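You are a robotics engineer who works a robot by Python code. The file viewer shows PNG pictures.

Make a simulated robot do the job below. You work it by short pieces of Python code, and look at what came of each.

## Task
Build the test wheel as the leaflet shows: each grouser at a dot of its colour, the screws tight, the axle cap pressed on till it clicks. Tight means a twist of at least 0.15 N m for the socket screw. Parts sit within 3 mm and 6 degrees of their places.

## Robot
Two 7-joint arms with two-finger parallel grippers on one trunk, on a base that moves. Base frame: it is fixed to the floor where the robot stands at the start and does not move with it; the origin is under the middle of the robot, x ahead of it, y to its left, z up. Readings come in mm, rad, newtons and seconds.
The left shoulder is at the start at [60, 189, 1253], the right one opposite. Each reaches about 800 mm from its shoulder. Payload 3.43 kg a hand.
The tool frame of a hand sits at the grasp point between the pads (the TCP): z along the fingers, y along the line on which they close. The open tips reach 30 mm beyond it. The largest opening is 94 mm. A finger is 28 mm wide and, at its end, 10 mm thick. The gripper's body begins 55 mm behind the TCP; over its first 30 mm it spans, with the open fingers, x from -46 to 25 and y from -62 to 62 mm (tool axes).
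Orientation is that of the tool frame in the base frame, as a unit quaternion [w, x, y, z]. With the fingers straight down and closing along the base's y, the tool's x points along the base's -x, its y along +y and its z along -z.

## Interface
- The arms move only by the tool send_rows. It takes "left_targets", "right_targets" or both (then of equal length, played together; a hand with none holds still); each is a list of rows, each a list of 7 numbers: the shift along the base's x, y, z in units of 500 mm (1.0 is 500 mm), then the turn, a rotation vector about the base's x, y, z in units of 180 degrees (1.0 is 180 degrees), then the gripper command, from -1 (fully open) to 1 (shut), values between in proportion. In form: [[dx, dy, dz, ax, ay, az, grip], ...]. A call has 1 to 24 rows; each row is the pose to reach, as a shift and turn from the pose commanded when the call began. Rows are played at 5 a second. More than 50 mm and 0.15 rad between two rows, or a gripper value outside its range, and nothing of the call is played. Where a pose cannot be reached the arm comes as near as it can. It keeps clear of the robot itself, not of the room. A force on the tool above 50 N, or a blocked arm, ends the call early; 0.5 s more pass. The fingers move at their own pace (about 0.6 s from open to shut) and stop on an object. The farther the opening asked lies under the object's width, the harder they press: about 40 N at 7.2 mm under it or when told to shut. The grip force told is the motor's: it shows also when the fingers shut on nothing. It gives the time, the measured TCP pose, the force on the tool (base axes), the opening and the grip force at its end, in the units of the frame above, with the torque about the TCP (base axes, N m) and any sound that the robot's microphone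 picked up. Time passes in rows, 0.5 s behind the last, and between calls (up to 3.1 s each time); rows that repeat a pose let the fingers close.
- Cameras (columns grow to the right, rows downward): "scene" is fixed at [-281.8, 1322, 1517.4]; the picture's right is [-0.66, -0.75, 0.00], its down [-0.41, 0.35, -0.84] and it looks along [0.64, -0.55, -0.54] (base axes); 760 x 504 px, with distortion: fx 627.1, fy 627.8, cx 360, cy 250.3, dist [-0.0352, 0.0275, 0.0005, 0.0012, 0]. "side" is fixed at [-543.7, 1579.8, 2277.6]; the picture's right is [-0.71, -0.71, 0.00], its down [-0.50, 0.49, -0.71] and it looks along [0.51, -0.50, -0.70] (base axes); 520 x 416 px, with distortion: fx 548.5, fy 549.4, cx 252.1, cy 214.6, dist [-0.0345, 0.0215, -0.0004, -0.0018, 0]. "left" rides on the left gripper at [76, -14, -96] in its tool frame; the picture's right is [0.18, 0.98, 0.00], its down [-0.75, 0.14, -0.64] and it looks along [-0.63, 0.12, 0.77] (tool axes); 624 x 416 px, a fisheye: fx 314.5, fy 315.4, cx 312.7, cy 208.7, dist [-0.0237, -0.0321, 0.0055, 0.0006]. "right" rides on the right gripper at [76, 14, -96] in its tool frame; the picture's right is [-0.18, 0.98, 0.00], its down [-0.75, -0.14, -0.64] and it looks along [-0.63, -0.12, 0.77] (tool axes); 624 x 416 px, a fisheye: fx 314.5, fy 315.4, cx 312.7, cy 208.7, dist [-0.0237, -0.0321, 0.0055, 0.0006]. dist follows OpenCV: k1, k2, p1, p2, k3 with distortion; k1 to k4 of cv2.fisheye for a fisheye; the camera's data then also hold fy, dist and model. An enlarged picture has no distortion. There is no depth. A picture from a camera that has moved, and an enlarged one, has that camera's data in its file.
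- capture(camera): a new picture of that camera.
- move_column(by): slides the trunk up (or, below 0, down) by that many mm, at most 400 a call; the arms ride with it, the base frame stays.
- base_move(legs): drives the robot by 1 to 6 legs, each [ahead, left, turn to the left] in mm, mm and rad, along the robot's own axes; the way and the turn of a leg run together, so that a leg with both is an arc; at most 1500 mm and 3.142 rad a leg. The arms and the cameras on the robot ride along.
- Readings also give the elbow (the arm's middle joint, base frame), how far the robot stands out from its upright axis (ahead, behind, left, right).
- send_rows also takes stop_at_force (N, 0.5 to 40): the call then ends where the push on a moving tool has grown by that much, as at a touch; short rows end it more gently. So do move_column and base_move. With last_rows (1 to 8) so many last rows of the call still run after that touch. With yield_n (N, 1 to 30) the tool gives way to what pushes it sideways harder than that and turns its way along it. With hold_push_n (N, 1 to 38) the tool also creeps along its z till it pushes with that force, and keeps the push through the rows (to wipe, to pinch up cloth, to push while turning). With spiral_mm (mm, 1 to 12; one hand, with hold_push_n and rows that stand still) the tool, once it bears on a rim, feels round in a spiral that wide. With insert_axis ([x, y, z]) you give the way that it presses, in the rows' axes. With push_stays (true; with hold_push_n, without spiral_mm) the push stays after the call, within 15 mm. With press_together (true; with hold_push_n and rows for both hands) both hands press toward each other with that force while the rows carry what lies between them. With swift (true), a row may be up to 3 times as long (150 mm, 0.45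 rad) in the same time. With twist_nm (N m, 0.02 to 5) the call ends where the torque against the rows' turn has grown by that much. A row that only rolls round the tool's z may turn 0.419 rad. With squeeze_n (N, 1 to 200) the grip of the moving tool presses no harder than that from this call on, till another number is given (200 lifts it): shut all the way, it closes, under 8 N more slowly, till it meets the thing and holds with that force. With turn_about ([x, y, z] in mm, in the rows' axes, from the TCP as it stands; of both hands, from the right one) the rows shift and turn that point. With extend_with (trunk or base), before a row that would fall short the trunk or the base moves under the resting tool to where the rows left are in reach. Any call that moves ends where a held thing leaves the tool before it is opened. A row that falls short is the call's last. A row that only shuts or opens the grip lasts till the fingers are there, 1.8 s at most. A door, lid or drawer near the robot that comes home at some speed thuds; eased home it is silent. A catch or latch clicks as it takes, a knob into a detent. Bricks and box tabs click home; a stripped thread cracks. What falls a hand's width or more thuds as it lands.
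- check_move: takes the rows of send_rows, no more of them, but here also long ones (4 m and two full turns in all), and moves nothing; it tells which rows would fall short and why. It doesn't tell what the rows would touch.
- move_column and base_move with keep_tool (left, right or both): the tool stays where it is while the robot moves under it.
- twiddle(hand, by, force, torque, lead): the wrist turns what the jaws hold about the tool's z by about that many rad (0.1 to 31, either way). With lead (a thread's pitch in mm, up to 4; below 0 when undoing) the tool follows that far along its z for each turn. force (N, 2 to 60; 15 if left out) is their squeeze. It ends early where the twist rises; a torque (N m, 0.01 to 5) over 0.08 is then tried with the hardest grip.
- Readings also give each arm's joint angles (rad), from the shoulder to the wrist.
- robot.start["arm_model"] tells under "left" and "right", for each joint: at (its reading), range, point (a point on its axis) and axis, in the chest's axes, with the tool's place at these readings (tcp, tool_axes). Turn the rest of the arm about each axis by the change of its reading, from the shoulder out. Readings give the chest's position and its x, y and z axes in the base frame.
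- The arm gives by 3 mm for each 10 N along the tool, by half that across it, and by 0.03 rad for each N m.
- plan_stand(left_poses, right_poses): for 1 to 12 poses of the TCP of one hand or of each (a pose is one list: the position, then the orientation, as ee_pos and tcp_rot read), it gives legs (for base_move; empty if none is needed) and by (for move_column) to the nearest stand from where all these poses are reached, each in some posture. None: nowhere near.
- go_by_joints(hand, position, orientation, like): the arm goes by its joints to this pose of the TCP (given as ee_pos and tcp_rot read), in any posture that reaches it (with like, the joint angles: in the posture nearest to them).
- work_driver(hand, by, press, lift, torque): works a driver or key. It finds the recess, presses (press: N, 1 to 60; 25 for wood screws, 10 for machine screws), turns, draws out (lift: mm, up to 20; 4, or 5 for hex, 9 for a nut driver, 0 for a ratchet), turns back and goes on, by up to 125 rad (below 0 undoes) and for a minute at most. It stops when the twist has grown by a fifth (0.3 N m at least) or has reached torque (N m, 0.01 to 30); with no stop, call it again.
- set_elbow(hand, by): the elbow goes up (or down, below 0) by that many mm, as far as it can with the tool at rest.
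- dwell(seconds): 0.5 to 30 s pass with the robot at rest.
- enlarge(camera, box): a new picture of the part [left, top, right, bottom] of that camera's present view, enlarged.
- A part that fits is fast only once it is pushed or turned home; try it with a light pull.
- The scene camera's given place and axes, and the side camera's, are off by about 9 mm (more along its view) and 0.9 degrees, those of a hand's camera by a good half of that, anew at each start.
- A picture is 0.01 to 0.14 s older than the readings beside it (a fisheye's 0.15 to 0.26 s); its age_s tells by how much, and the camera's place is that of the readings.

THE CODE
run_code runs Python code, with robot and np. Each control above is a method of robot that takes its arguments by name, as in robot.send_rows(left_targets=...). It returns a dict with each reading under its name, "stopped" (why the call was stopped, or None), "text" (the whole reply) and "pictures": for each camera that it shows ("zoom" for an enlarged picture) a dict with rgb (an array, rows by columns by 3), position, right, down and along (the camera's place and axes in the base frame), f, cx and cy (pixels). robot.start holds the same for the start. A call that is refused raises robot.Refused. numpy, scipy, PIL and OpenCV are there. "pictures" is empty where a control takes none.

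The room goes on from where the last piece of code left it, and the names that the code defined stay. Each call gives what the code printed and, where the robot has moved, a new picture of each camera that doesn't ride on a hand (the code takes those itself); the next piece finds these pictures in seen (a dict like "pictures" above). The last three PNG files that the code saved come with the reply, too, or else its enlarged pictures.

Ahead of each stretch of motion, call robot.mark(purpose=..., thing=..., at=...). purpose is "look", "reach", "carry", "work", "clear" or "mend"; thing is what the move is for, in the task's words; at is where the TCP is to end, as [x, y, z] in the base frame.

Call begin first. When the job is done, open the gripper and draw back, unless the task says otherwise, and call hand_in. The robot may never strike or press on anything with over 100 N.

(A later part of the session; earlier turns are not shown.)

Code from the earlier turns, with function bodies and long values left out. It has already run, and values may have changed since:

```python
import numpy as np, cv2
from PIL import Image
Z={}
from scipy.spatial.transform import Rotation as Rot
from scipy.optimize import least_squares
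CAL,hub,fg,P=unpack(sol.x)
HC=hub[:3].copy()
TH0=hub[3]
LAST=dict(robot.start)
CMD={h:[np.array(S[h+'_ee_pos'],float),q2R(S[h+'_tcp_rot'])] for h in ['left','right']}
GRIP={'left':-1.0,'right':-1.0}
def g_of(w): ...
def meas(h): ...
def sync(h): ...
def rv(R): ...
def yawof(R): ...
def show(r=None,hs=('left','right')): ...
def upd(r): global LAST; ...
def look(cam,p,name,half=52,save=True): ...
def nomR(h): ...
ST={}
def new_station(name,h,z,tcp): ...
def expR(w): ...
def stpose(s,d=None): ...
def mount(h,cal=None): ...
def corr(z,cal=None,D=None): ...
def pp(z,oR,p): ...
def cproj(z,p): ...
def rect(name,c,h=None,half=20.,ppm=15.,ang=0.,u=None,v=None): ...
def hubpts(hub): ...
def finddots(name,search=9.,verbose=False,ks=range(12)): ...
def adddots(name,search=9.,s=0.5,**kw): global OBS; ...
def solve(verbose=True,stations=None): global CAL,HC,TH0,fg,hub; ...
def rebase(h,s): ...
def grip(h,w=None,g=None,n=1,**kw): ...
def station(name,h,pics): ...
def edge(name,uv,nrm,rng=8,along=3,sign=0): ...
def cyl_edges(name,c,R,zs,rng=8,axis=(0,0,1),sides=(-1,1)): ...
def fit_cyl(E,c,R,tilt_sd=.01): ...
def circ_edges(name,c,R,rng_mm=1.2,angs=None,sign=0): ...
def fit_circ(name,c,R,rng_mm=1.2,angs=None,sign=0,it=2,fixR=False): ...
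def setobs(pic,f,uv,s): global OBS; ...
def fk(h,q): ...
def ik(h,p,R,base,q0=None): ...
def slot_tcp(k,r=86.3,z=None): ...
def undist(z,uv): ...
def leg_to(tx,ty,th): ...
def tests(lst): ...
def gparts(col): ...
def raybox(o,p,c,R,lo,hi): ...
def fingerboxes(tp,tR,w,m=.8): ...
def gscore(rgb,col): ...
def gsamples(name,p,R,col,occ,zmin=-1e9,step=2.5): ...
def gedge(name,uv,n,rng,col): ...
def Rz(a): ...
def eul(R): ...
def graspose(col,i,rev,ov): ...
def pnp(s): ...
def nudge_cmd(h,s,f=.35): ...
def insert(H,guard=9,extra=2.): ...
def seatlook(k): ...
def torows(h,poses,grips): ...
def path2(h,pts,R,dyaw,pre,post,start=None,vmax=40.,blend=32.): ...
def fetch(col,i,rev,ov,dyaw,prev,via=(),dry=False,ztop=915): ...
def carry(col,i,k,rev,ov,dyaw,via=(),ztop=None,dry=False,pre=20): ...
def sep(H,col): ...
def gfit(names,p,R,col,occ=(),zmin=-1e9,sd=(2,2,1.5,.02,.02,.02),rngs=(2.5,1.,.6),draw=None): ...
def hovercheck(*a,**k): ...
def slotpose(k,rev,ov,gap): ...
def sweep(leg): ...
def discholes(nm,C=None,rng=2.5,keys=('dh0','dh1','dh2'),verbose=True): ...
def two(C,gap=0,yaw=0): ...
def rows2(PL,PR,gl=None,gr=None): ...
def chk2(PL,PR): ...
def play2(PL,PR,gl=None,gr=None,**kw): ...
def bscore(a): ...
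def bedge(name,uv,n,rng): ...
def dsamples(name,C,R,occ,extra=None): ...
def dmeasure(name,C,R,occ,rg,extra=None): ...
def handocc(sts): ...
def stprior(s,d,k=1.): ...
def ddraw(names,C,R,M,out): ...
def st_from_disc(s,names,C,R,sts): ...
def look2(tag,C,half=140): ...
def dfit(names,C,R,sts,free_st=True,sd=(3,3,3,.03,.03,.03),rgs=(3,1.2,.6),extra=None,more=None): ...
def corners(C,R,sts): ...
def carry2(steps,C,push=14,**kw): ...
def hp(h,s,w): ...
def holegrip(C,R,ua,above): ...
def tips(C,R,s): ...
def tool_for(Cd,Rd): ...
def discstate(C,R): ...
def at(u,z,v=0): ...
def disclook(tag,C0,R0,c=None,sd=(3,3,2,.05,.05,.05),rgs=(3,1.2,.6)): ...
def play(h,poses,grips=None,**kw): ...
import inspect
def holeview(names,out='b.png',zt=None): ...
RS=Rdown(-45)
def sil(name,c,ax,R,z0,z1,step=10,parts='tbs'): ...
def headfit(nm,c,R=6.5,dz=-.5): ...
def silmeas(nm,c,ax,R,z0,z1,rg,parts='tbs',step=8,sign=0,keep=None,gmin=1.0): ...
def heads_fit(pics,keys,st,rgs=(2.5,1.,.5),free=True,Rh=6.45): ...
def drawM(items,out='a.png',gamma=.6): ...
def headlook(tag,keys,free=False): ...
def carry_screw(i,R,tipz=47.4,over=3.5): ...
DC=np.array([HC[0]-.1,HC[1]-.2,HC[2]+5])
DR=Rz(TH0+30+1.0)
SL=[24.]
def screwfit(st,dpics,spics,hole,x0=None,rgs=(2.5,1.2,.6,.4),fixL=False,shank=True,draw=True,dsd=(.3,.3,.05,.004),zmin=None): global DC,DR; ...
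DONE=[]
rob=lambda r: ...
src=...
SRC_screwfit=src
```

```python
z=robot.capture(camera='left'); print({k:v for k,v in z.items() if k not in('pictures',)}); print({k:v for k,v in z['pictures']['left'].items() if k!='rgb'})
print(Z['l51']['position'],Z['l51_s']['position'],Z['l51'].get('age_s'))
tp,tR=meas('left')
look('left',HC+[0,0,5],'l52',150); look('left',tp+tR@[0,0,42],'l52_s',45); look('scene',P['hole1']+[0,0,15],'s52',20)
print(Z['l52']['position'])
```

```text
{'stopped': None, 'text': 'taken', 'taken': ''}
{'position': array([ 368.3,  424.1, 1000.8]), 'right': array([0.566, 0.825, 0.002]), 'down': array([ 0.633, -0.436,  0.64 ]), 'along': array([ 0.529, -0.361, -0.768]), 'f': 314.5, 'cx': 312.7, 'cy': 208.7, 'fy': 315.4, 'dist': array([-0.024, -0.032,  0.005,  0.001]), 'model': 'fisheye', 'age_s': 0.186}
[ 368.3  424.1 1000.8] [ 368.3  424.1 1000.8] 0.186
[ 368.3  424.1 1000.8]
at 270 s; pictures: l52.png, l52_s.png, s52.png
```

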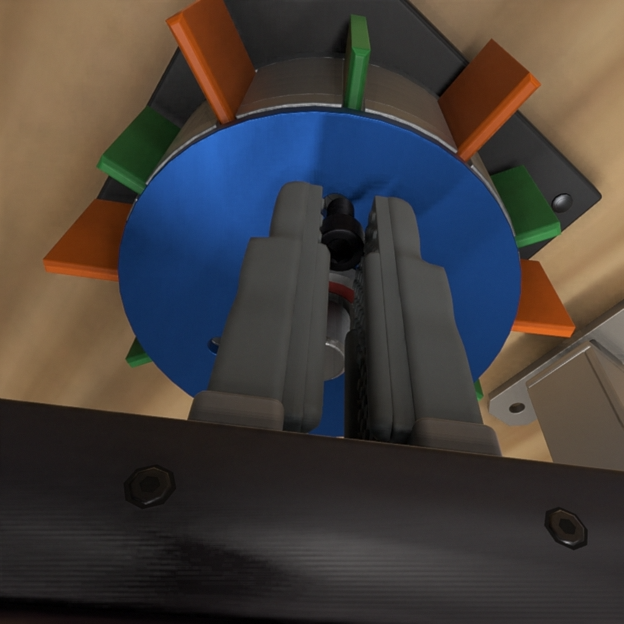

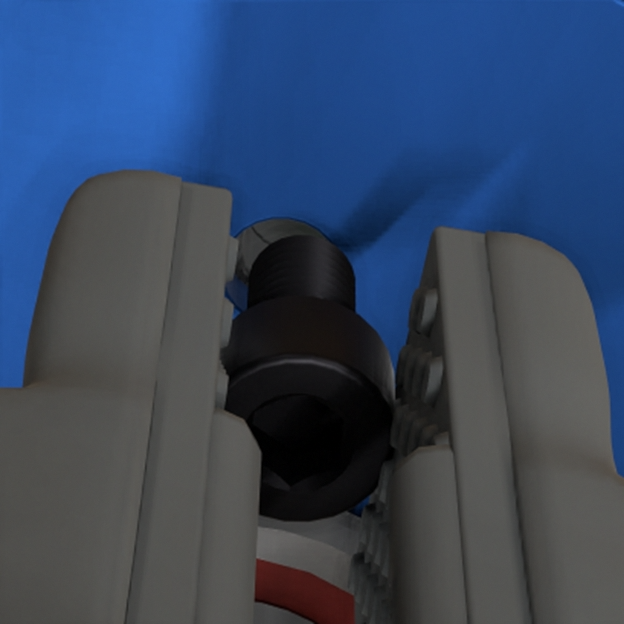

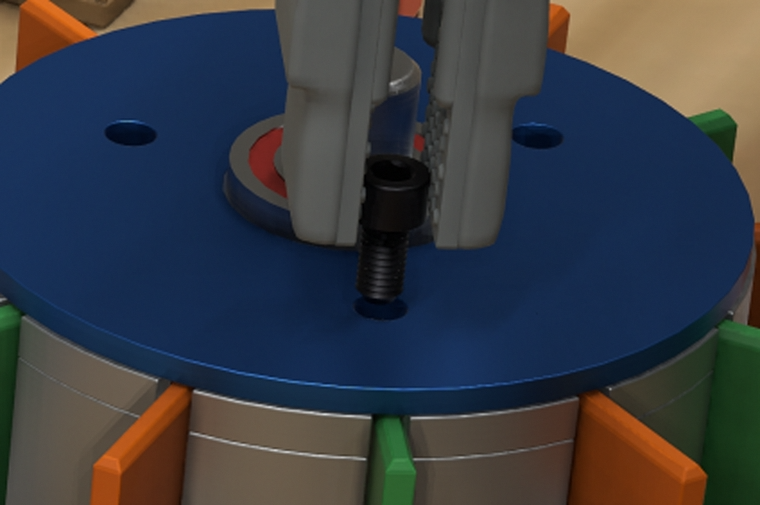

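```python
r=upd(robot.dwell(seconds=0.5)); show(r,hs=['left'])
def screwlook(tag,hole,x0,**kw):
    tp,tR=meas('left')
    look('left',HC+[0,0,5],'l'+tag,150,save=False); look('left',tp+tR@[0,0,42],'l%s_s'%tag,45,save=False); station('L'+tag,'left',['l'+tag,'l%s_s'%tag]); look('scene',P['hole%d'%hole]+[0,0,15],'s'+tag,20,save=False)
    return screwfit('L'+tag,['l'+tag,'s'+tag],['l%s_s'%tag,'s'+tag],hole,x0=x0,**kw)
F=screwlook('52',1,[0.2,0,23.35,0,0])
```

```text
t 270.6 stopped: None
left pos [433.1 381.1 905.8] cmd [435.203 378.87  904.667] yaw -44.92 roterr(deg) [0.256 0.018 0.078] F [0.8, -0.6, 0.0] T [0.02, -0.02, 0.0] w 11.7 gf 20.0
med 0.27 {'l52': 50, 's52': 57} [('l52_s', 22), ('l52_s', 4), ('l52_s', 21), ('s52', 22), ('s52', 12), ('s52', 11)]
station [-0.56  0.24 -1.2  -0.2   0.17 -1.2 ] disc [-0.442  0.519 -0.044  0.005] screw in tool [-0.09  0.02 23.58] lean deg [0.44 0.14] L 22.88
sd [0.117 0.142 0.188 1.42  1.446 1.419 0.08  0.096 0.048 0.002 0.198 0.079 0.247 0.008 0.004 0.175]
tip - disc hole [-1.28  2.87  4.42]  tip - hub hole [-2.41  2.5   9.38] top - hub hole [-2.31  2.24 32.25] axis [ 0.24 -0.66] true-cmd [-2.66  2.47 -0.07] [0.24 0.03 0.01]
at 271 s; pictures: scene, side, a.png
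```

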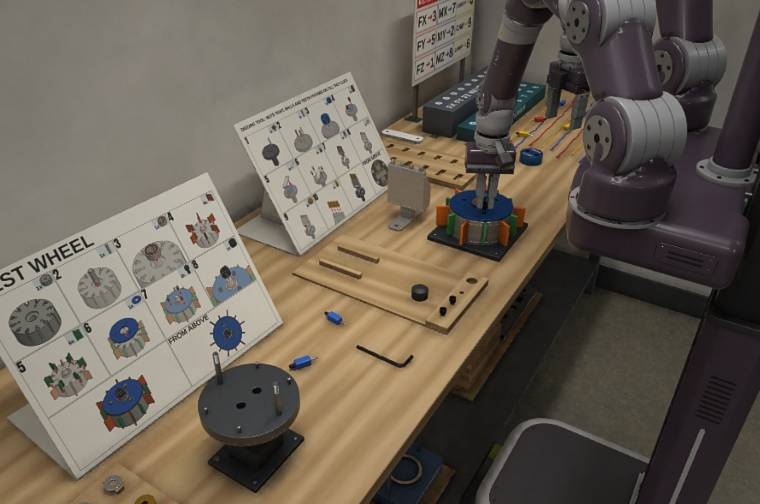

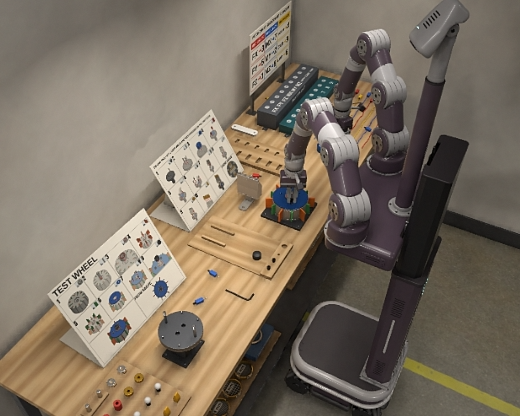

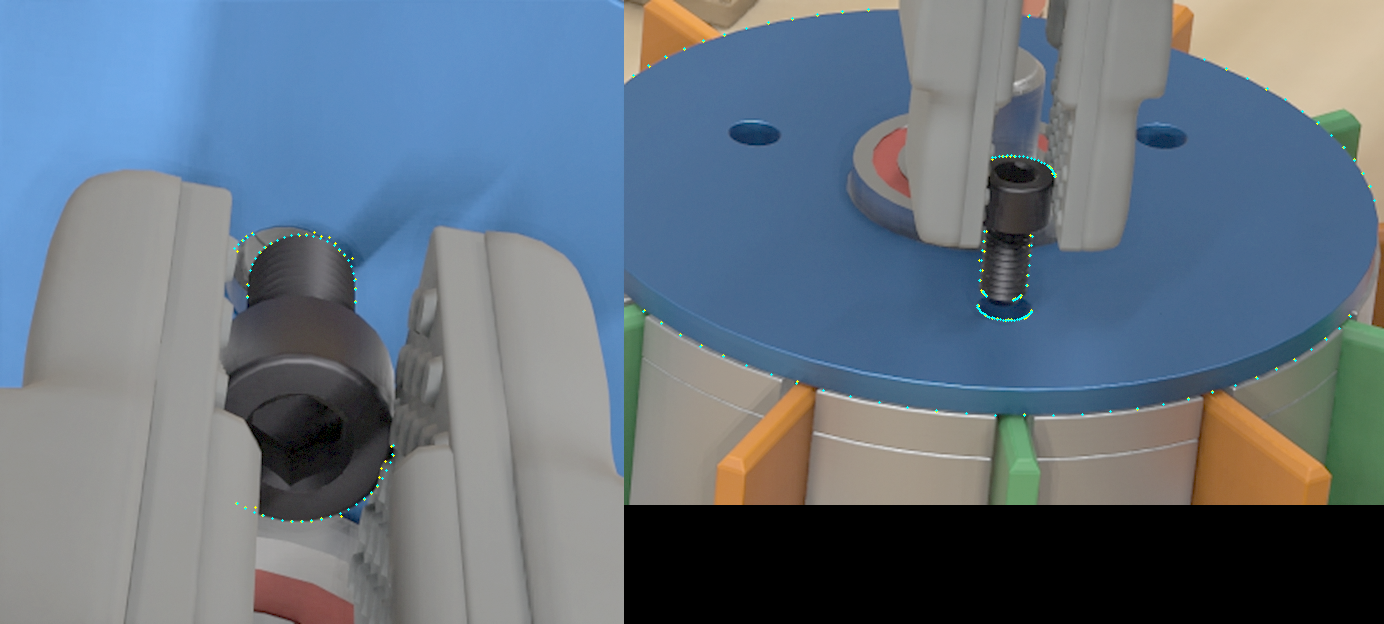

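```python
DC=np.array([HC[0]-.1,HC[1]-.2,HC[2]+4.7]); DR=Rz(TH0+30+1.1); SL[0]=23.2
F=screwfit('L52',['l52','s52'],['l52_s','s52'],1,x0=[0.2,0,23.35,0,0],dsd=(.15,.15,.2,.003),rgs=(1,.6,.4),fixL=True,draw=False)
rebase('left','L52')
sh=F['hd']+[.25,.2,1.2]-F['tip']; print(sh)
p0=CMD['left'][0]; ps=[(p0+sh*[.7,.7,.3],RS),(p0+sh*[1,1,.7],RS),(p0+sh,RS),(p0+sh,RS),(p0+sh,RS)]
r=play('left',ps); show(r,hs=['left'])
F=screwlook('53',1,F['x'][10:15],dsd=(.15,.15,.2,.003),fixL=True,rgs=(1.5,.8,.4))
```

```text
med 0.30 {'l52': 51, 's52': 57} [('l52_s', 22), ('l52_s', 4), ('l52_s', 21), ('s52', 22), ('s52', 12), ('s52', 18)]
station [-0.45 -0.05 -1.56 -0.4   0.21 -1.1 ] disc [-0.042 -0.019 -0.136  0.002] screw in tool [ 0.08  0.03 23.4 ] lean deg [-0.19  0.17] L 23.20
sd [0.152 0.2   0.21  1.445 1.451 1.443 0.093 0.116 0.079 0.002 0.206 0.077 0.267 0.006 0.004 0.01 ]
tip - disc hole [-1.52  3.04  4.32]  tip - hub hole [-2.23  2.15  8.88] top - hub hole [-2.33  2.06 32.08] axis [-0.23 -0.22] true-cmd [-2.56  2.18 -0.42] [0.23 0.03 0.01]
[ 1.768 -2.843 -3.117]
t 271.7 stopped: None
left pos [436.6 378.  900.8] cmd [434.413 378.203 901.127] yaw -44.92 roterr(deg) [ 0.124 -0.299  0.078] F [0.3, 0.0, -0.3] T [-0.01, -0.01, -0.01] w 11.7 gf 20.5
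  >> left joints allow a turn about the tool's z of: [2.618, -3.316]
med 0.25 {'l53': 60, 's53': 58} [('l53_s', 18), ('l53_s', 4), ('l53_s', 21), ('s53', 21), ('s53', 12)]
station [-0.24 -0.95  0.9   0.26  0.32 -0.73] disc [-0.075 -0.043 -0.149 -0.   ] screw in tool [-0.63  0.14 24.29] lean deg [0.51 0.13] L 23.20
sd [0.126 0.141 0.186 1.398 1.445 1.395 0.094 0.116 0.079 0.002 0.186 0.089 0.218 0.006 0.005 0.01 ]
tip - disc hole [ 2.79 -1.32  0.89]  tip - hub hole [ 2.11 -2.16  5.44] top - hub hole [ 2.1  -2.4  28.64] axis [-0.01 -0.59] true-cmd [ 1.95 -1.16  0.57] [ 0.14 -0.28  0.04]
at 272 s; pictures: scene, side, a.png
```

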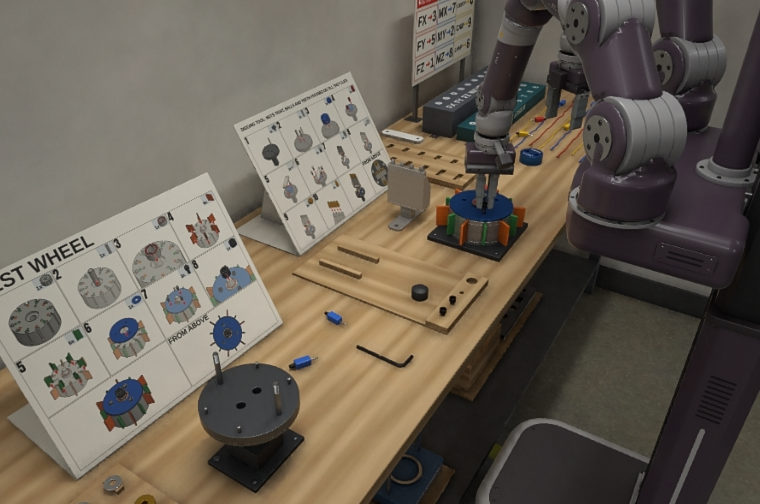

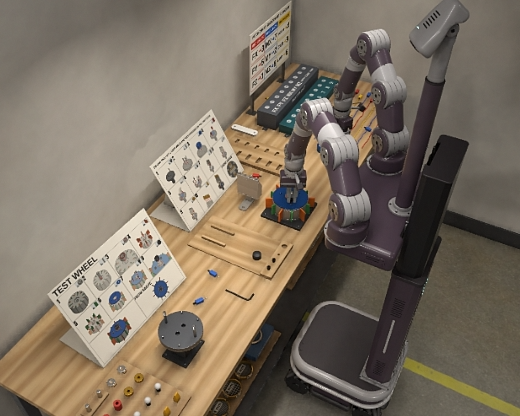

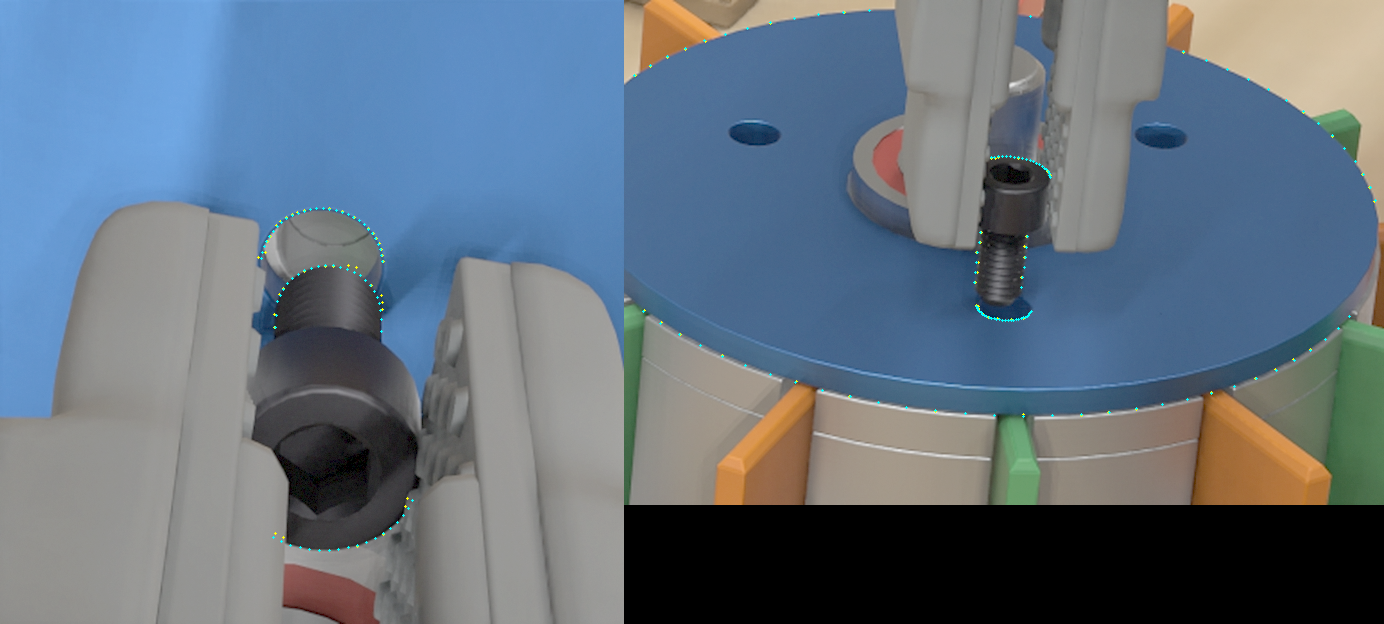

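```python
SRC_screwfit=SRC_screwfit.replace("(x[10:]-s0)/[1,.4,1,.02,.01,.01 if fixL else 2]","(x[10:]-s0)/[ssd,ssd,ssd,.006,.004,.01 if fixL else 2]").replace("zmin=None):","zmin=None,ssd=.12):"); exec(SRC_screwfit)
X0=[.15,.05,23.4,0,.002]
F=screwfit('L53',['l53','s53'],['l53_s','s53'],1,x0=X0,dsd=(.15,.15,.2,.003),rgs=(1,.6,.4),fixL=True,draw=False)
def shift(h,sh,n=2,rest=2,**kw):
    p0,R0=CMD[h]; ps=[(p0+np.array(sh)*(i+1)/n,R0) for i in range(n)]; return play(h,ps+[ps[-1]]*rest,**kw)
rebase('left','L53')
sh=F['hd']+[.25,.2,0]-F['tip']; sh[2]=0; print(sh)
r=shift('left',sh,rest=3); show(r,hs=['left'])
F=screwlook('54',1,X0,dsd=(.15,.15,.2,.003),fixL=True,rgs=(1.5,.8,.4))
```

```text
med 0.34 {'l53': 56, 's53': 58} [('l53_s', 18), ('l53_s', 4), ('l53_s', 21), ('s53', 22), ('s53', 12), ('s53', 13)]
station [ 0.   -1.06  0.26 -1.08  0.18 -1.6 ] disc [-0.035  0.002 -0.156  0.001] screw in tool [ 0.03  0.09 23.45] lean deg [-0.16  0.13] L 23.20
sd [0.123 0.143 0.144 1.359 1.494 1.434 0.093 0.116 0.079 0.002 0.078 0.06  0.096 0.004 0.003 0.01 ]
tip - disc hole [ 2.71 -1.27  1.1 ]  tip - hub hole [ 2.04 -2.09  5.64] top - hub hole [ 1.84 -2.1  28.84] axis [-0.49 -0.04] true-cmd [ 2.19 -1.26 -0.07] [ 0.06 -0.29 -0.01]
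[-2.458  1.466  0.   ]
t 272.8 stopped: None
left pos [433.9 378.4 902.4] cmd [434.143 378.406 901.057] yaw -44.92 roterr(deg) [ 0.062 -0.011  0.092] F [0.7, 0.5, 0.1] T [-0.03, -0.03, 0.0] w 11.7 gf 20.5
  >> left joints allow a turn about the tool's z of: [2.618, -3.316]
med 0.28 {'l54': 55, 's54': 57} [('l54_s', 17), ('l54_s', 4), ('l54_s', 21), ('s54', 22), ('s54', 12), ('s54', 13)]
station [-0.06 -0.34 -0.82 -1.44 -0.01 -0.33] disc [-0.033 -0.004 -0.148  0.001] screw in tool [ 0.03  0.09 23.41] lean deg [-0.16  0.11] L 23.20
sd [0.118 0.14  0.132 1.336 1.42  1.384 0.092 0.116 0.079 0.002 0.077 0.061 0.092 0.004 0.003 0.01 ]
tip - disc hole [-0.04 -0.15  1.65]  tip - hub hole [-0.71 -0.98  6.21] top - hub hole [-0.91 -0.99 29.4 ] axis [-0.5  -0.01] true-cmd [-0.3  -0.34  0.52] [-0.02 -0.01  0.07]
at 273 s; pictures: scene, side, a.png
```

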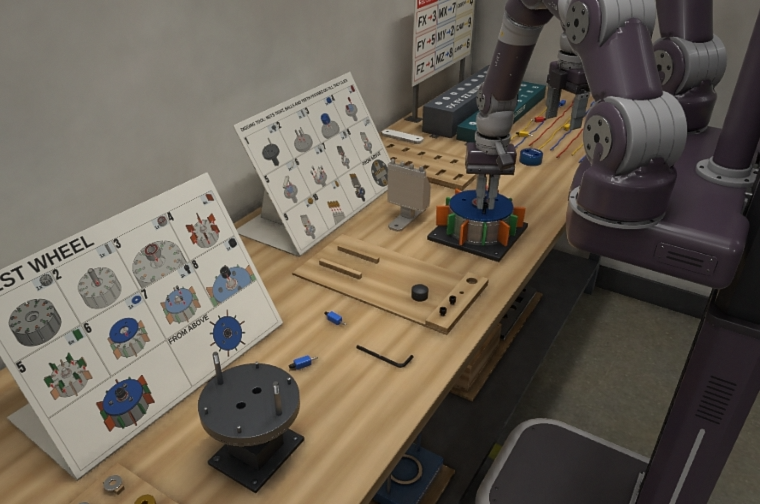

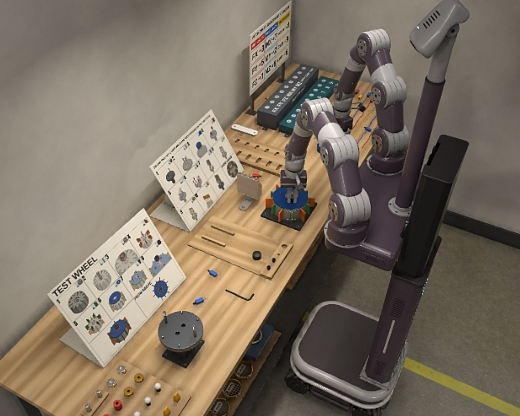

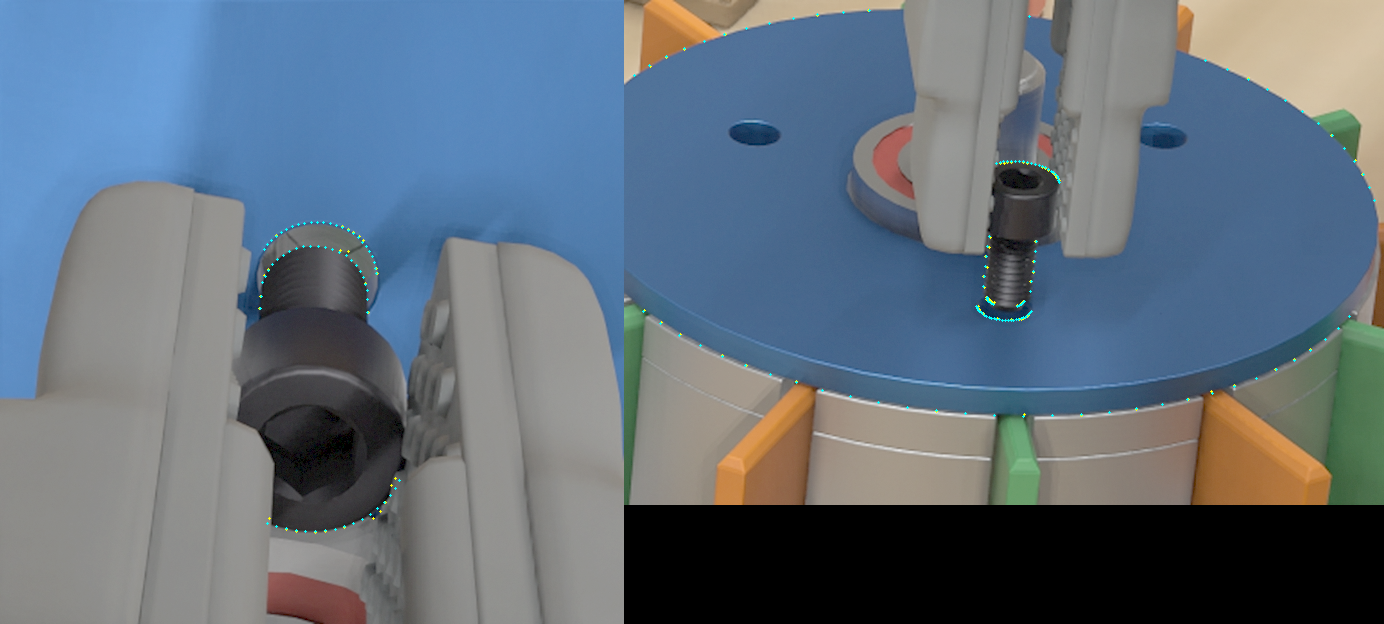

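```python
rebase('left','L54'); p0,R0=CMD['left']
offs=[(0,0.05,-1.5),(0.05,.15,-3),(.3,.5,-4.2),(.65,.95,-5.2),(.7,1,-6.2),(.7,1,-7.2),(.7,1,-8.2),(.7,1,-9.2),(.7,1,-10.2),(.7,1,-11.2)]
robot.mark(purpose='work',thing='first socket screw, into its hole',at=[float(x) for x in p0+offs[-1]])
r=play('left',[(p0+np.array(o),R0) for o in offs],stop_at_force=4); show(r,hs=['left'])
r=upd(robot.dwell(seconds=0.5)); show(r,hs=['left'])
F=screwlook('55',1,X0,dsd=(.4,.4,.1,.01),fixL=True,rgs=(1.5,.8,.4))
```

```text
!! stopped in row 10 (left hand): the force on the tool changed by as much as was asked; the commanded pose now lies on the row's line, as far along as the tool got
t 275.6 stopped: stopped in row 10 (left hand): the force on the tool changed by as much as was asked; the commanded pose now lies on the row's line, as far along as the tool got
left pos [434.8 378.5 891.2] cmd [434.54  379.061 891.2  ] yaw -44.92 roterr(deg) [0.021 0.15  0.019] F [-1.3, 0.4, 0.2] T [0.0, 0.01, 0.02] w 11.7 gf 20.8
  >> left joints allow a turn about the tool's z of: [2.618, -3.316]
  >> stopped in row 10 (left hand): the force on the tool changed by as much as was asked; the commanded pose now lies on the row's line, as far along as the tool got
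t 276.1 stopped: None
left pos [434.8 378.5 891.2] cmd [434.54  379.061 891.2  ] yaw -44.92 roterr(deg) [0.021 0.15  0.019] F [-1.5, 1.2, -0.5] T [0.04, 0.05, 0.01] w 11.7 gf 20.5
med 0.25 {'l55': 49, 's55': 63} [('l55_s', 21), ('s55', 22), ('s55', 2)]
station [ 0.15  0.82 -0.88  0.03 -0.28 -0.34] disc [ 0.122  0.314 -0.051 -0.006] screw in tool [ 0.21 -0.09 23.5 ] lean deg [0.04 0.09] L 23.20
sd [0.142 0.173 0.141 1.414 1.449 1.462 0.112 0.145 0.089 0.003 0.078 0.071 0.095 0.006 0.004 0.01 ]
tip - disc hole [ 0.28  0.64 -9.79]  tip - hub hole [-0.04  0.33 -5.14] top - hub hole [-0.12  0.27 18.06] axis [-0.2  -0.15] true-cmd [ 0.41  0.26 -0.88] [ 0.02  0.13 -0.  ]
at 276 s; pictures: scene, side, a.png
```

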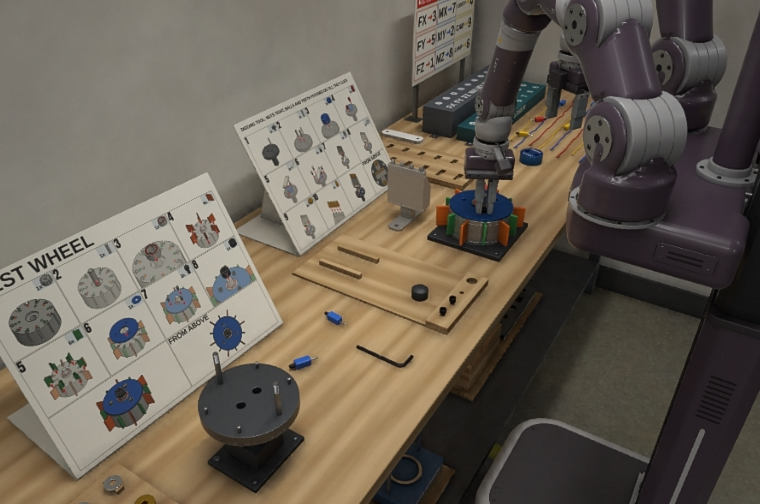

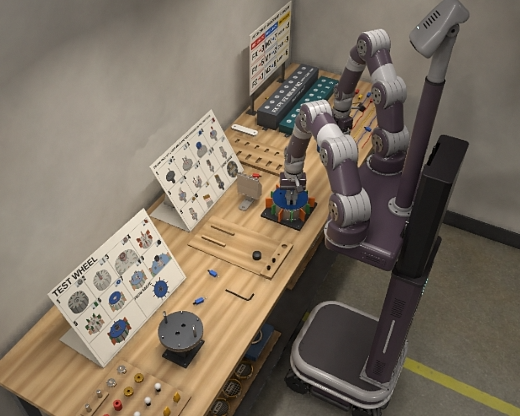

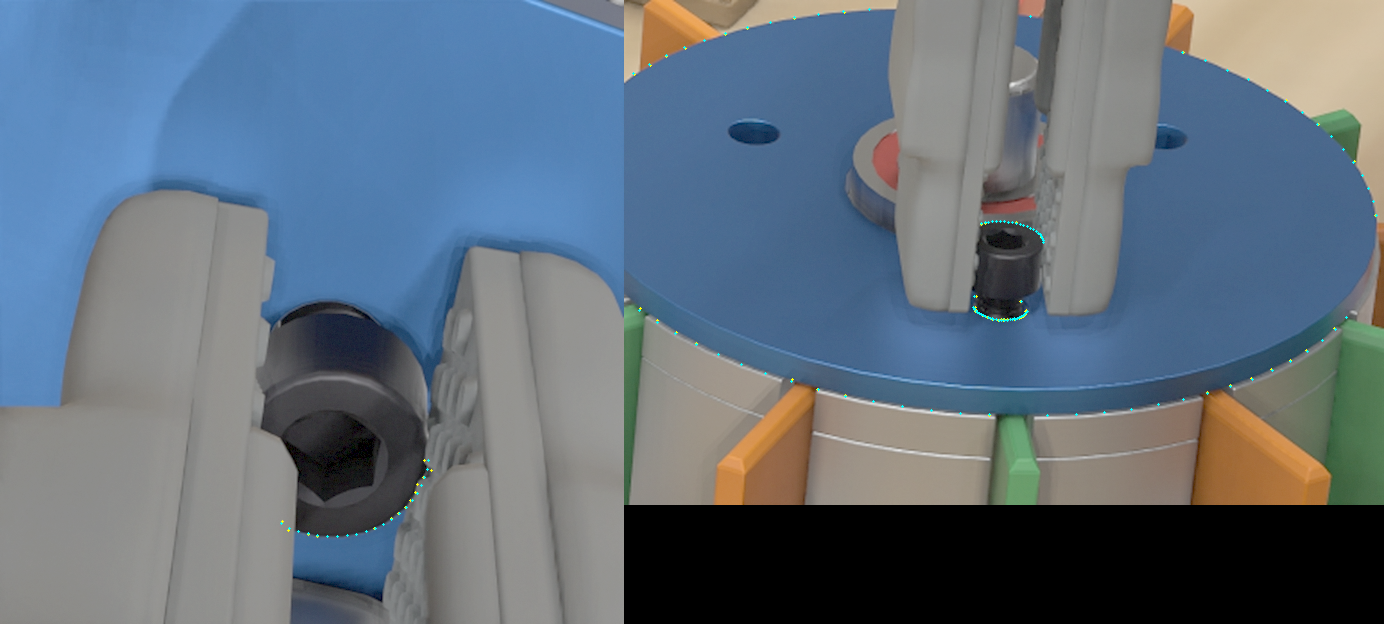

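```python
rebase('left','L55'); p0,R0=CMD['left']
DC=F['C'].copy(); DR=F['R'].copy()
ps=[(p0,R0),(p0+[-.2,.1,1.2],R0),(p0+[-.3,.15,2.5],R0)]; ps+=[ps[-1]]*2
robot.mark(purpose='work',thing='first socket screw, turned in',at=[float(x) for x in ps[-1][0]])
r=play('left',ps,[g_of(20)]*len(ps)); show(r,hs=['left'])
def headstate(tag,hole,ztop,**kw):
    tp,tR=meas('left')
    look('left',HC+[0,0,5],'l'+tag,150,save=False); look('left',tp+tR@[0,0,34],'l%s_s'%tag,45,save=False); station('L'+tag,'left',['l'+tag,'l%s_s'%tag]); look('scene',P['hole%d'%hole]+[0,0,12],'s'+tag,20,save=False)
    x0=np.append(tR.T@(P['hole%d'%hole]+[0,0,ztop]-tp),[0,0])
    F=screwfit('L'+tag,['l'+tag,'s'+tag],['l%s_s'%tag,'s'+tag],hole,x0=x0,dsd=(.3,.3,.1,.01),fixL=True,shank=False,ssd=1.5,**kw)
    tp,tR=stpose('L'+tag); print('contact tips above hub %.2f (bearing 9.7); head top %.2f; head bottom above the disc %.2f'%(tp[2]-31.3-HC[2],F['c'][2]-HC[2],F['c'][2]-8-F['C'][2]))
    return F
F=headstate('56',1,18)
```

```text
t 277.9 stopped: None
left pos [434.9 378.5 893. ] cmd [434.646 379.467 892.82 ] yaw -44.92 roterr(deg) [0.042 0.122 0.02 ] F [-0.6, 0.3, -0.8] T [0.03, 0.0, -0.01] w 19.5 gf 0.0
  >> left joints allow a turn about the tool's z of: [2.618, -3.316]
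med 0.22 {'l56': 49, 's56': 56} [('l56_s', 31), ('s56', 29)]
station [ 0.01  0.65  0.22  0.25  0.04 -0.71] disc [ 0.009 -0.055 -0.012 -0.001] screw in tool [ 0.02  0.02 26.59] lean deg [-0.06 -0.03] L 23.20
sd [0.144 0.17  0.197 1.454 1.48  1.474 0.108 0.137 0.084 0.003 0.184 0.045 0.263 0.006 0.004 0.01 ]
tip - disc hole [ 0.33  0.43 -9.97]  tip - hub hole [ 0.04  0.1  -5.33] top - hub hole [ 0.01  0.08 17.87] axis [-0.06 -0.05] true-cmd [ 0.27 -0.32  0.4 ] [ 0.06  0.12 -0.02]
contact tips above hub 13.15 (bearing 9.7); head top 17.87; head bottom above the disc 5.23
at 278 s; pictures: scene, side, a.png
```

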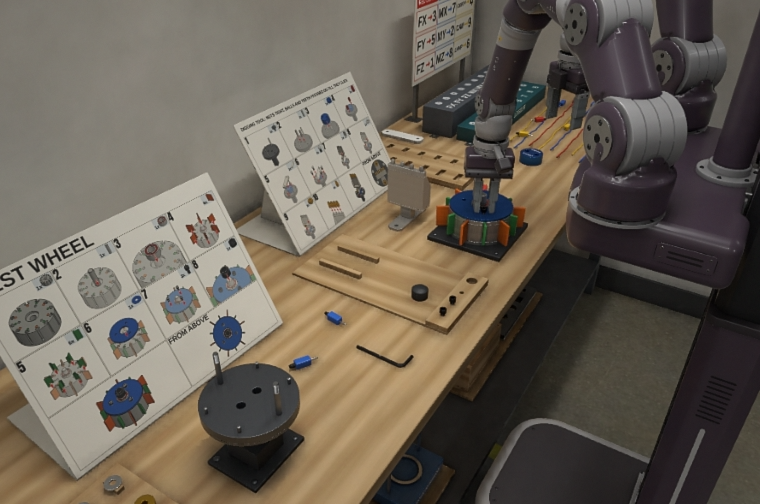

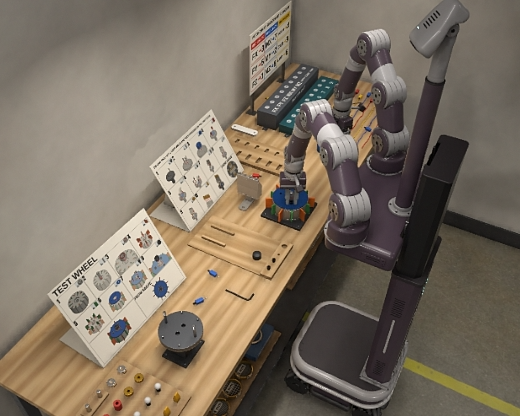

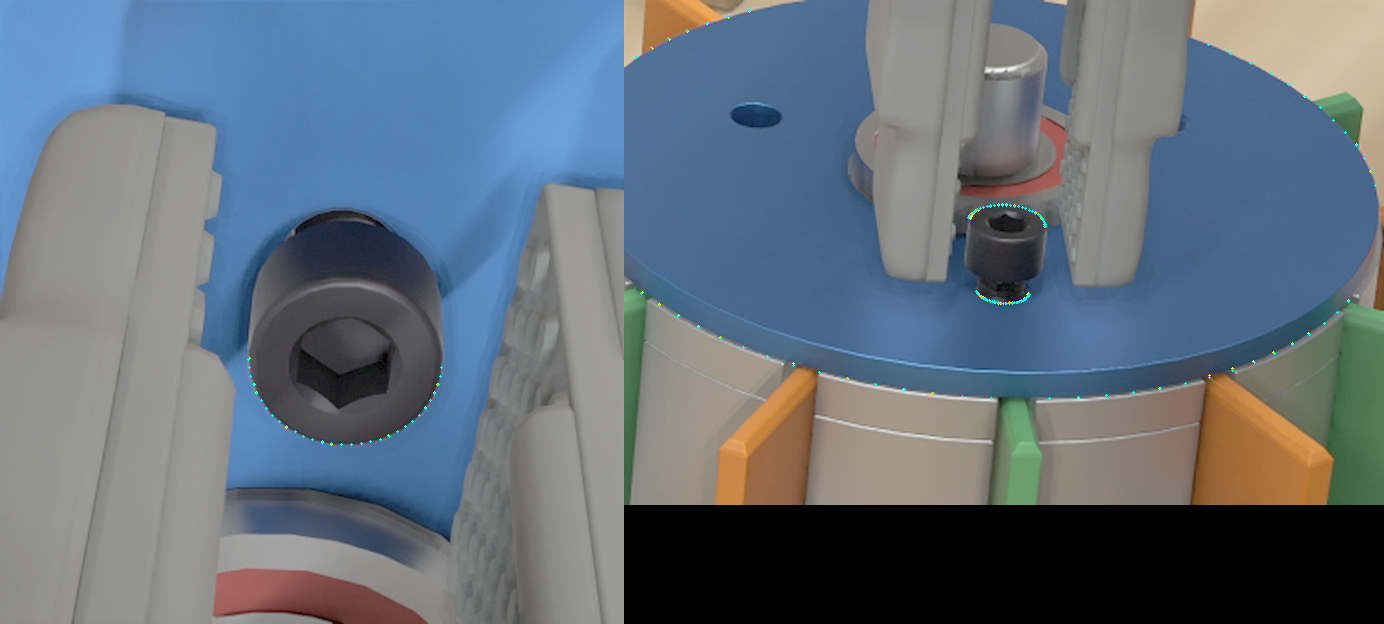

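```python
def twid(by,**kw):
    p0,R0=CMD['left']; m0=meas('left')
    r=upd(robot.twiddle(hand='left',by=by,**kw))
    for l in r['text'].split('\n'):
        if not l.startswith(('time_s','left_','right_','trunk travel','robot x','stands out','chest ','left joints','right joints')): print('  !!',l)
    sync('left'); GRIP['left']=g_of(r['left_width']); print('moved',meas('left')[0]-m0[0],'yaw',yawof(m0[1]),'->',yawof(meas('left')[1])); show(r,hs=['left']); return r
r=twid(7.85,force=15,lead=1.25)
F=headstate('57',1,16.5)
```

```text
!! fingers rolled: 7.854
  !! strokes: 4
moved [ 0.8  0.3 -0.4] yaw -44.92239188034339 -> -134.9717341869884
t 303.4 stopped: None
left pos [435.7 378.8 892.6] cmd [435.7 378.8 892.6] yaw -134.97 roterr(deg) [0. 0. 0.] F [0.0, 0.1, 0.3] T [0.03, -0.02, 0.04] w 18.8 gf 0.0
  >> fingers rolled: 7.854
  >> strokes: 4
med 0.20 {'l57': 78, 's57': 51} [('l57_s', 31)]
station [-0.38  0.43 -0.92  0.07 -0.11 -0.87] disc [ 0.055 -0.069  0.    -0.   ] screw in tool [-0.76 -0.13 27.29] lean deg [-0.02  0.  ] L 23.20
sd [0.174 0.195 0.212 1.448 1.44  1.534 0.112 0.14  0.085 0.005 0.54  0.086 0.803 0.006 0.004 0.01 ]
tip - disc hole [  0.08  -0.09 -12.22]  tip - hub hole [-0.19 -0.46 -7.57] top - hub hole [-0.2  -0.42 15.63] axis [-0.04  0.12] true-cmd [-0.38  0.43 -0.92] [ 0.   -0.01 -0.05]
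contact tips above hub 11.62 (bearing 9.7); head top 15.63; head bottom above the disc 2.98
at 303 s; pictures: scene, side, a.png
```

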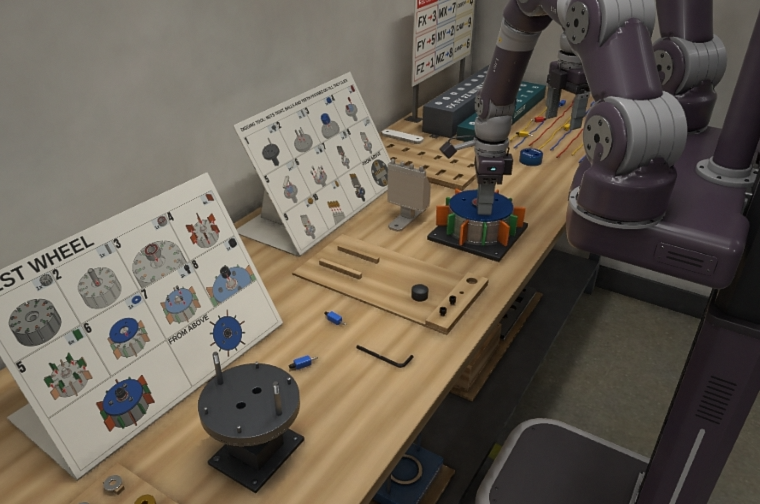

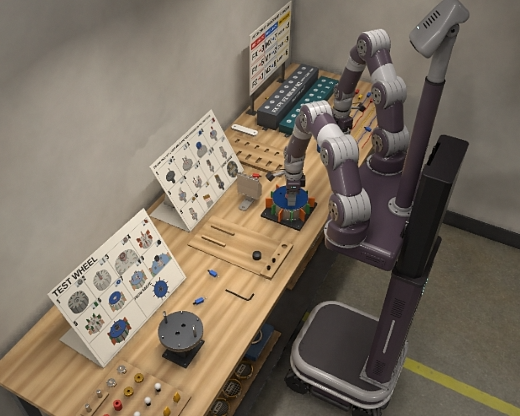

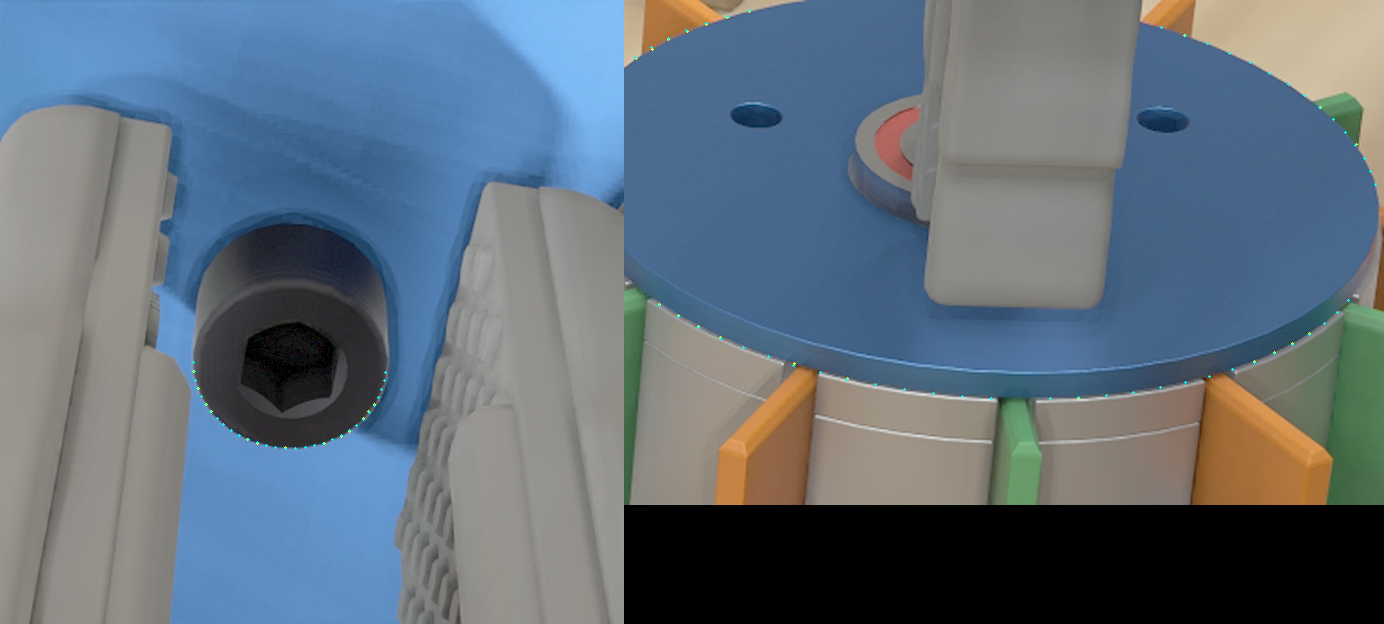

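```python
DC=F['C'].copy(); DR=F['R'].copy(); print(DC-HC,eul(DR)[0]-TH0-30)
for i in(0,2):
    look('left',P['hole%d'%i]+[0,0,5],'l57_h%d'%i,22,save=False); Z['l57_h%d'%i]['st']='L57'
Image.fromarray(np.hstack([(255*(Z[n]['rgb']/255.)**.6).astype(np.uint8) for n in('l57_h0','l57_h2')])).save('a.png')
holeview([('l57_h0',0)],zt=DC[2])
```

```text
[0.077 0.045 4.649] 0.7493133120293507
l57_h0 disc hole [0.07 0.34] R 4.75 e 0.02
at 303 s; pictures: a.png, b.png
```

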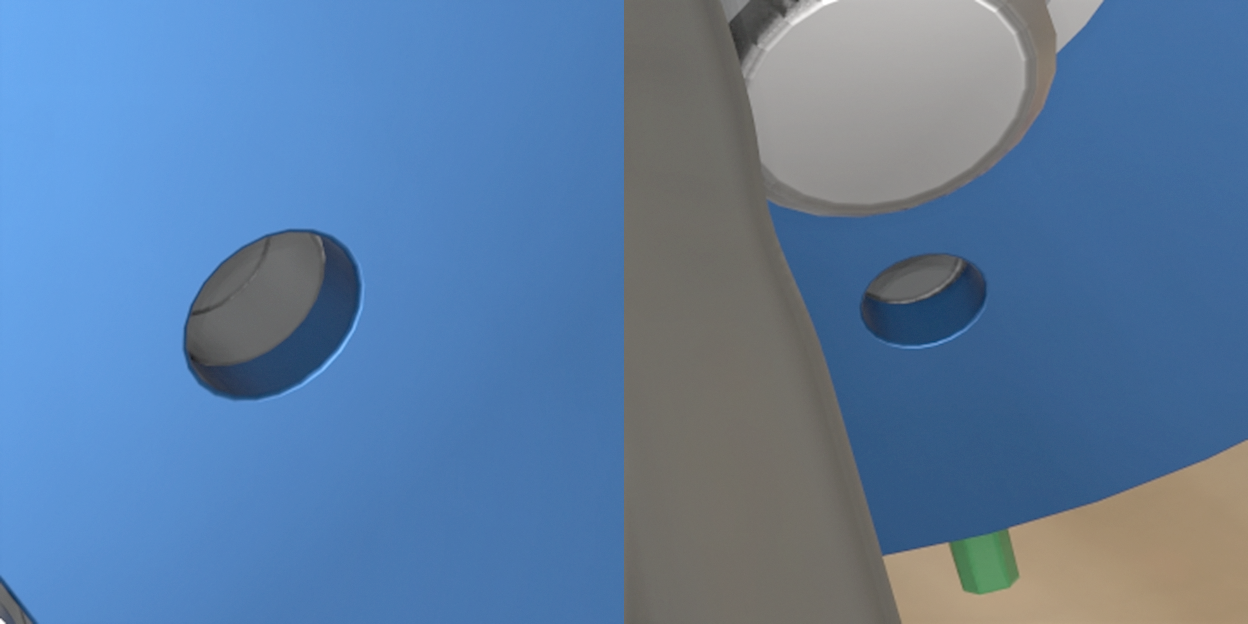

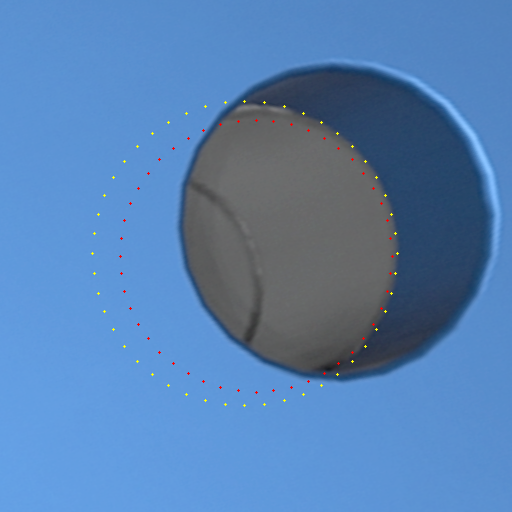

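```python
holeview([('l57_h0',0),('l57_h2',2)],zt=DC[2])
for i in range(3): 
    look('scene',P['hole%d'%i]+[0,0,5],'s57_h%d'%i,8,save=False)
for i in(0,2):
    c0=P['hole%d'%i].copy(); c0[2]=DC[2]; c,R,e,E=fit_circ('s57_h%d'%i,c0,4.7,1.2,it=3); print(i,(c-c0).round(2),R,e)
```

```text
l57_h0 disc hole [0.07 0.34] R 4.75 e 0.02
l57_h2 disc hole [ 0.46 -0.33] R 4.70 e 0.02
0 [-0.35  0.38  0.  ] 4.479766328499023 0.02914222152545687
2 [ 0.23 -0.16  0.  ] 4.491046587634073 0.05487914226575441
at 303 s; pictures: b.png
```

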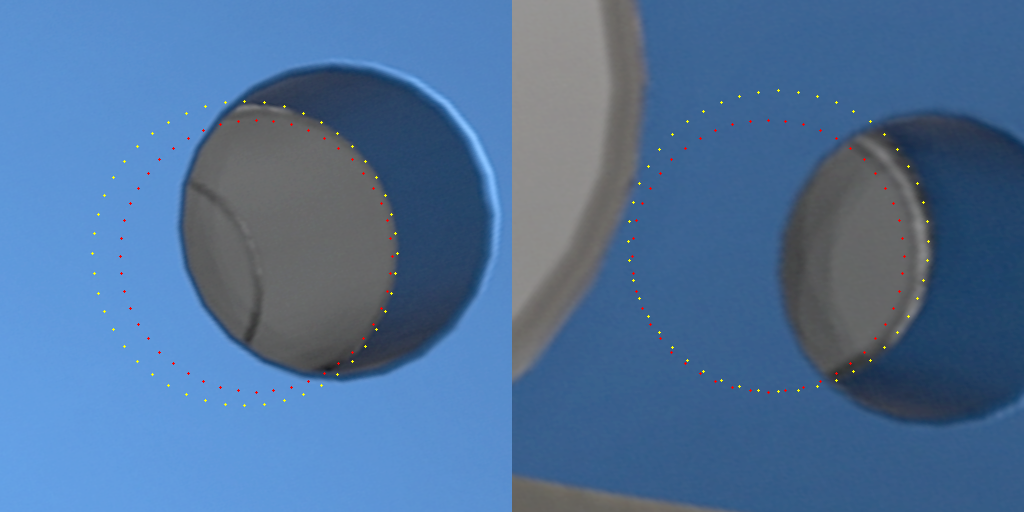

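```python
r=twid(12.56,force=15,lead=0.45)
def headstate(tag,hole,ztop,xy=(0,0),**kw):
    tp,tR=meas('left')
    look('left',HC+[0,0,5],'l'+tag,150,save=False); look('left',tp+tR@[0,0,34],'l%s_s'%tag,45,save=False); station('L'+tag,'left',['l'+tag,'l%s_s'%tag]); look('scene',P['hole%d'%hole]+[0,0,12],'s'+tag,20,save=False)
    x0=np.append(tR.T@(P['hole%d'%hole]+[0,0,ztop]-tp),[0,0])
    F=screwfit('L'+tag,['l'+tag,'s'+tag],['l%s_s'%tag,'s'+tag],hole,x0=x0,dsd=(.2,.2,.1,.005),fixL=True,shank=False,ssd=1.5,**kw)
    tp,tR=stpose('L'+tag); o=corr(Z['l%s_s'%tag])[0]; d=F['c']-o; h=P['hole%d'%hole][:2]+xy; t=((h-o[:2])@d[:2])/(d[:2]@d[:2]); c=o+t*d
    print('contact tips above hub %.2f (bearing 9.7); head top %.2f (on the hole axis %.2f); head bottom above the disc %.2f; hand off axis'%(tp[2]-31.3-HC[2],F['c'][2]-HC[2],c[2]-HC[2],c[2]-8-F['C'][2]),(tp+tR[:,2]*30-c)[:2].round(2))
    F['ca']=c; return F
F=headstate('58',1,13.9)
```

```text
!! fingers rolled: 12.566
  !! strokes: 5
moved [-2.6 -1.8 -1.7] yaw -134.9717341869884 -> -134.71615911139241
t 345.9 stopped: None
left pos [433.1 377.  890.9] cmd [433.1 377.  890.9] yaw -134.72 roterr(deg) [0. 0. 0.] F [-0.3, 0.1, -0.1] T [0.04, -0.03, -0.01] w 18.8 gf 0.0
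  >> fingers rolled: 12.566
  >> strokes: 5
med 0.24 {'l58': 78, 's58': 50} [('l58_s', 31)]
station [ 1.24  0.89 -0.31 -0.7  -0.25  0.01] disc [-0.05  -0.155  0.027  0.   ] screw in tool [ 0.87 -0.37 28.4 ] lean deg [-0.04 -0.01] L 23.20
sd [0.163 0.175 0.204 1.436 1.435 1.513 0.099 0.122 0.076 0.004 0.544 0.088 0.832 0.006 0.004 0.01 ]
tip - disc hole [  0.12  -0.   -14.46]  tip - hub hole [-0.19 -0.53 -9.78] top - hub hole [-0.2  -0.46 13.42] axis [-0.03  0.17] true-cmd [ 1.24  0.89 -0.31] [-0.04 -0.01  0.  ]
contact tips above hub 10.52 (bearing 9.7); head top 13.42 (on the hole axis 14.25); head bottom above the disc 1.57; hand off axis [-0.64 -1.28]
at 346 s; pictures: scene, side, a.png
```

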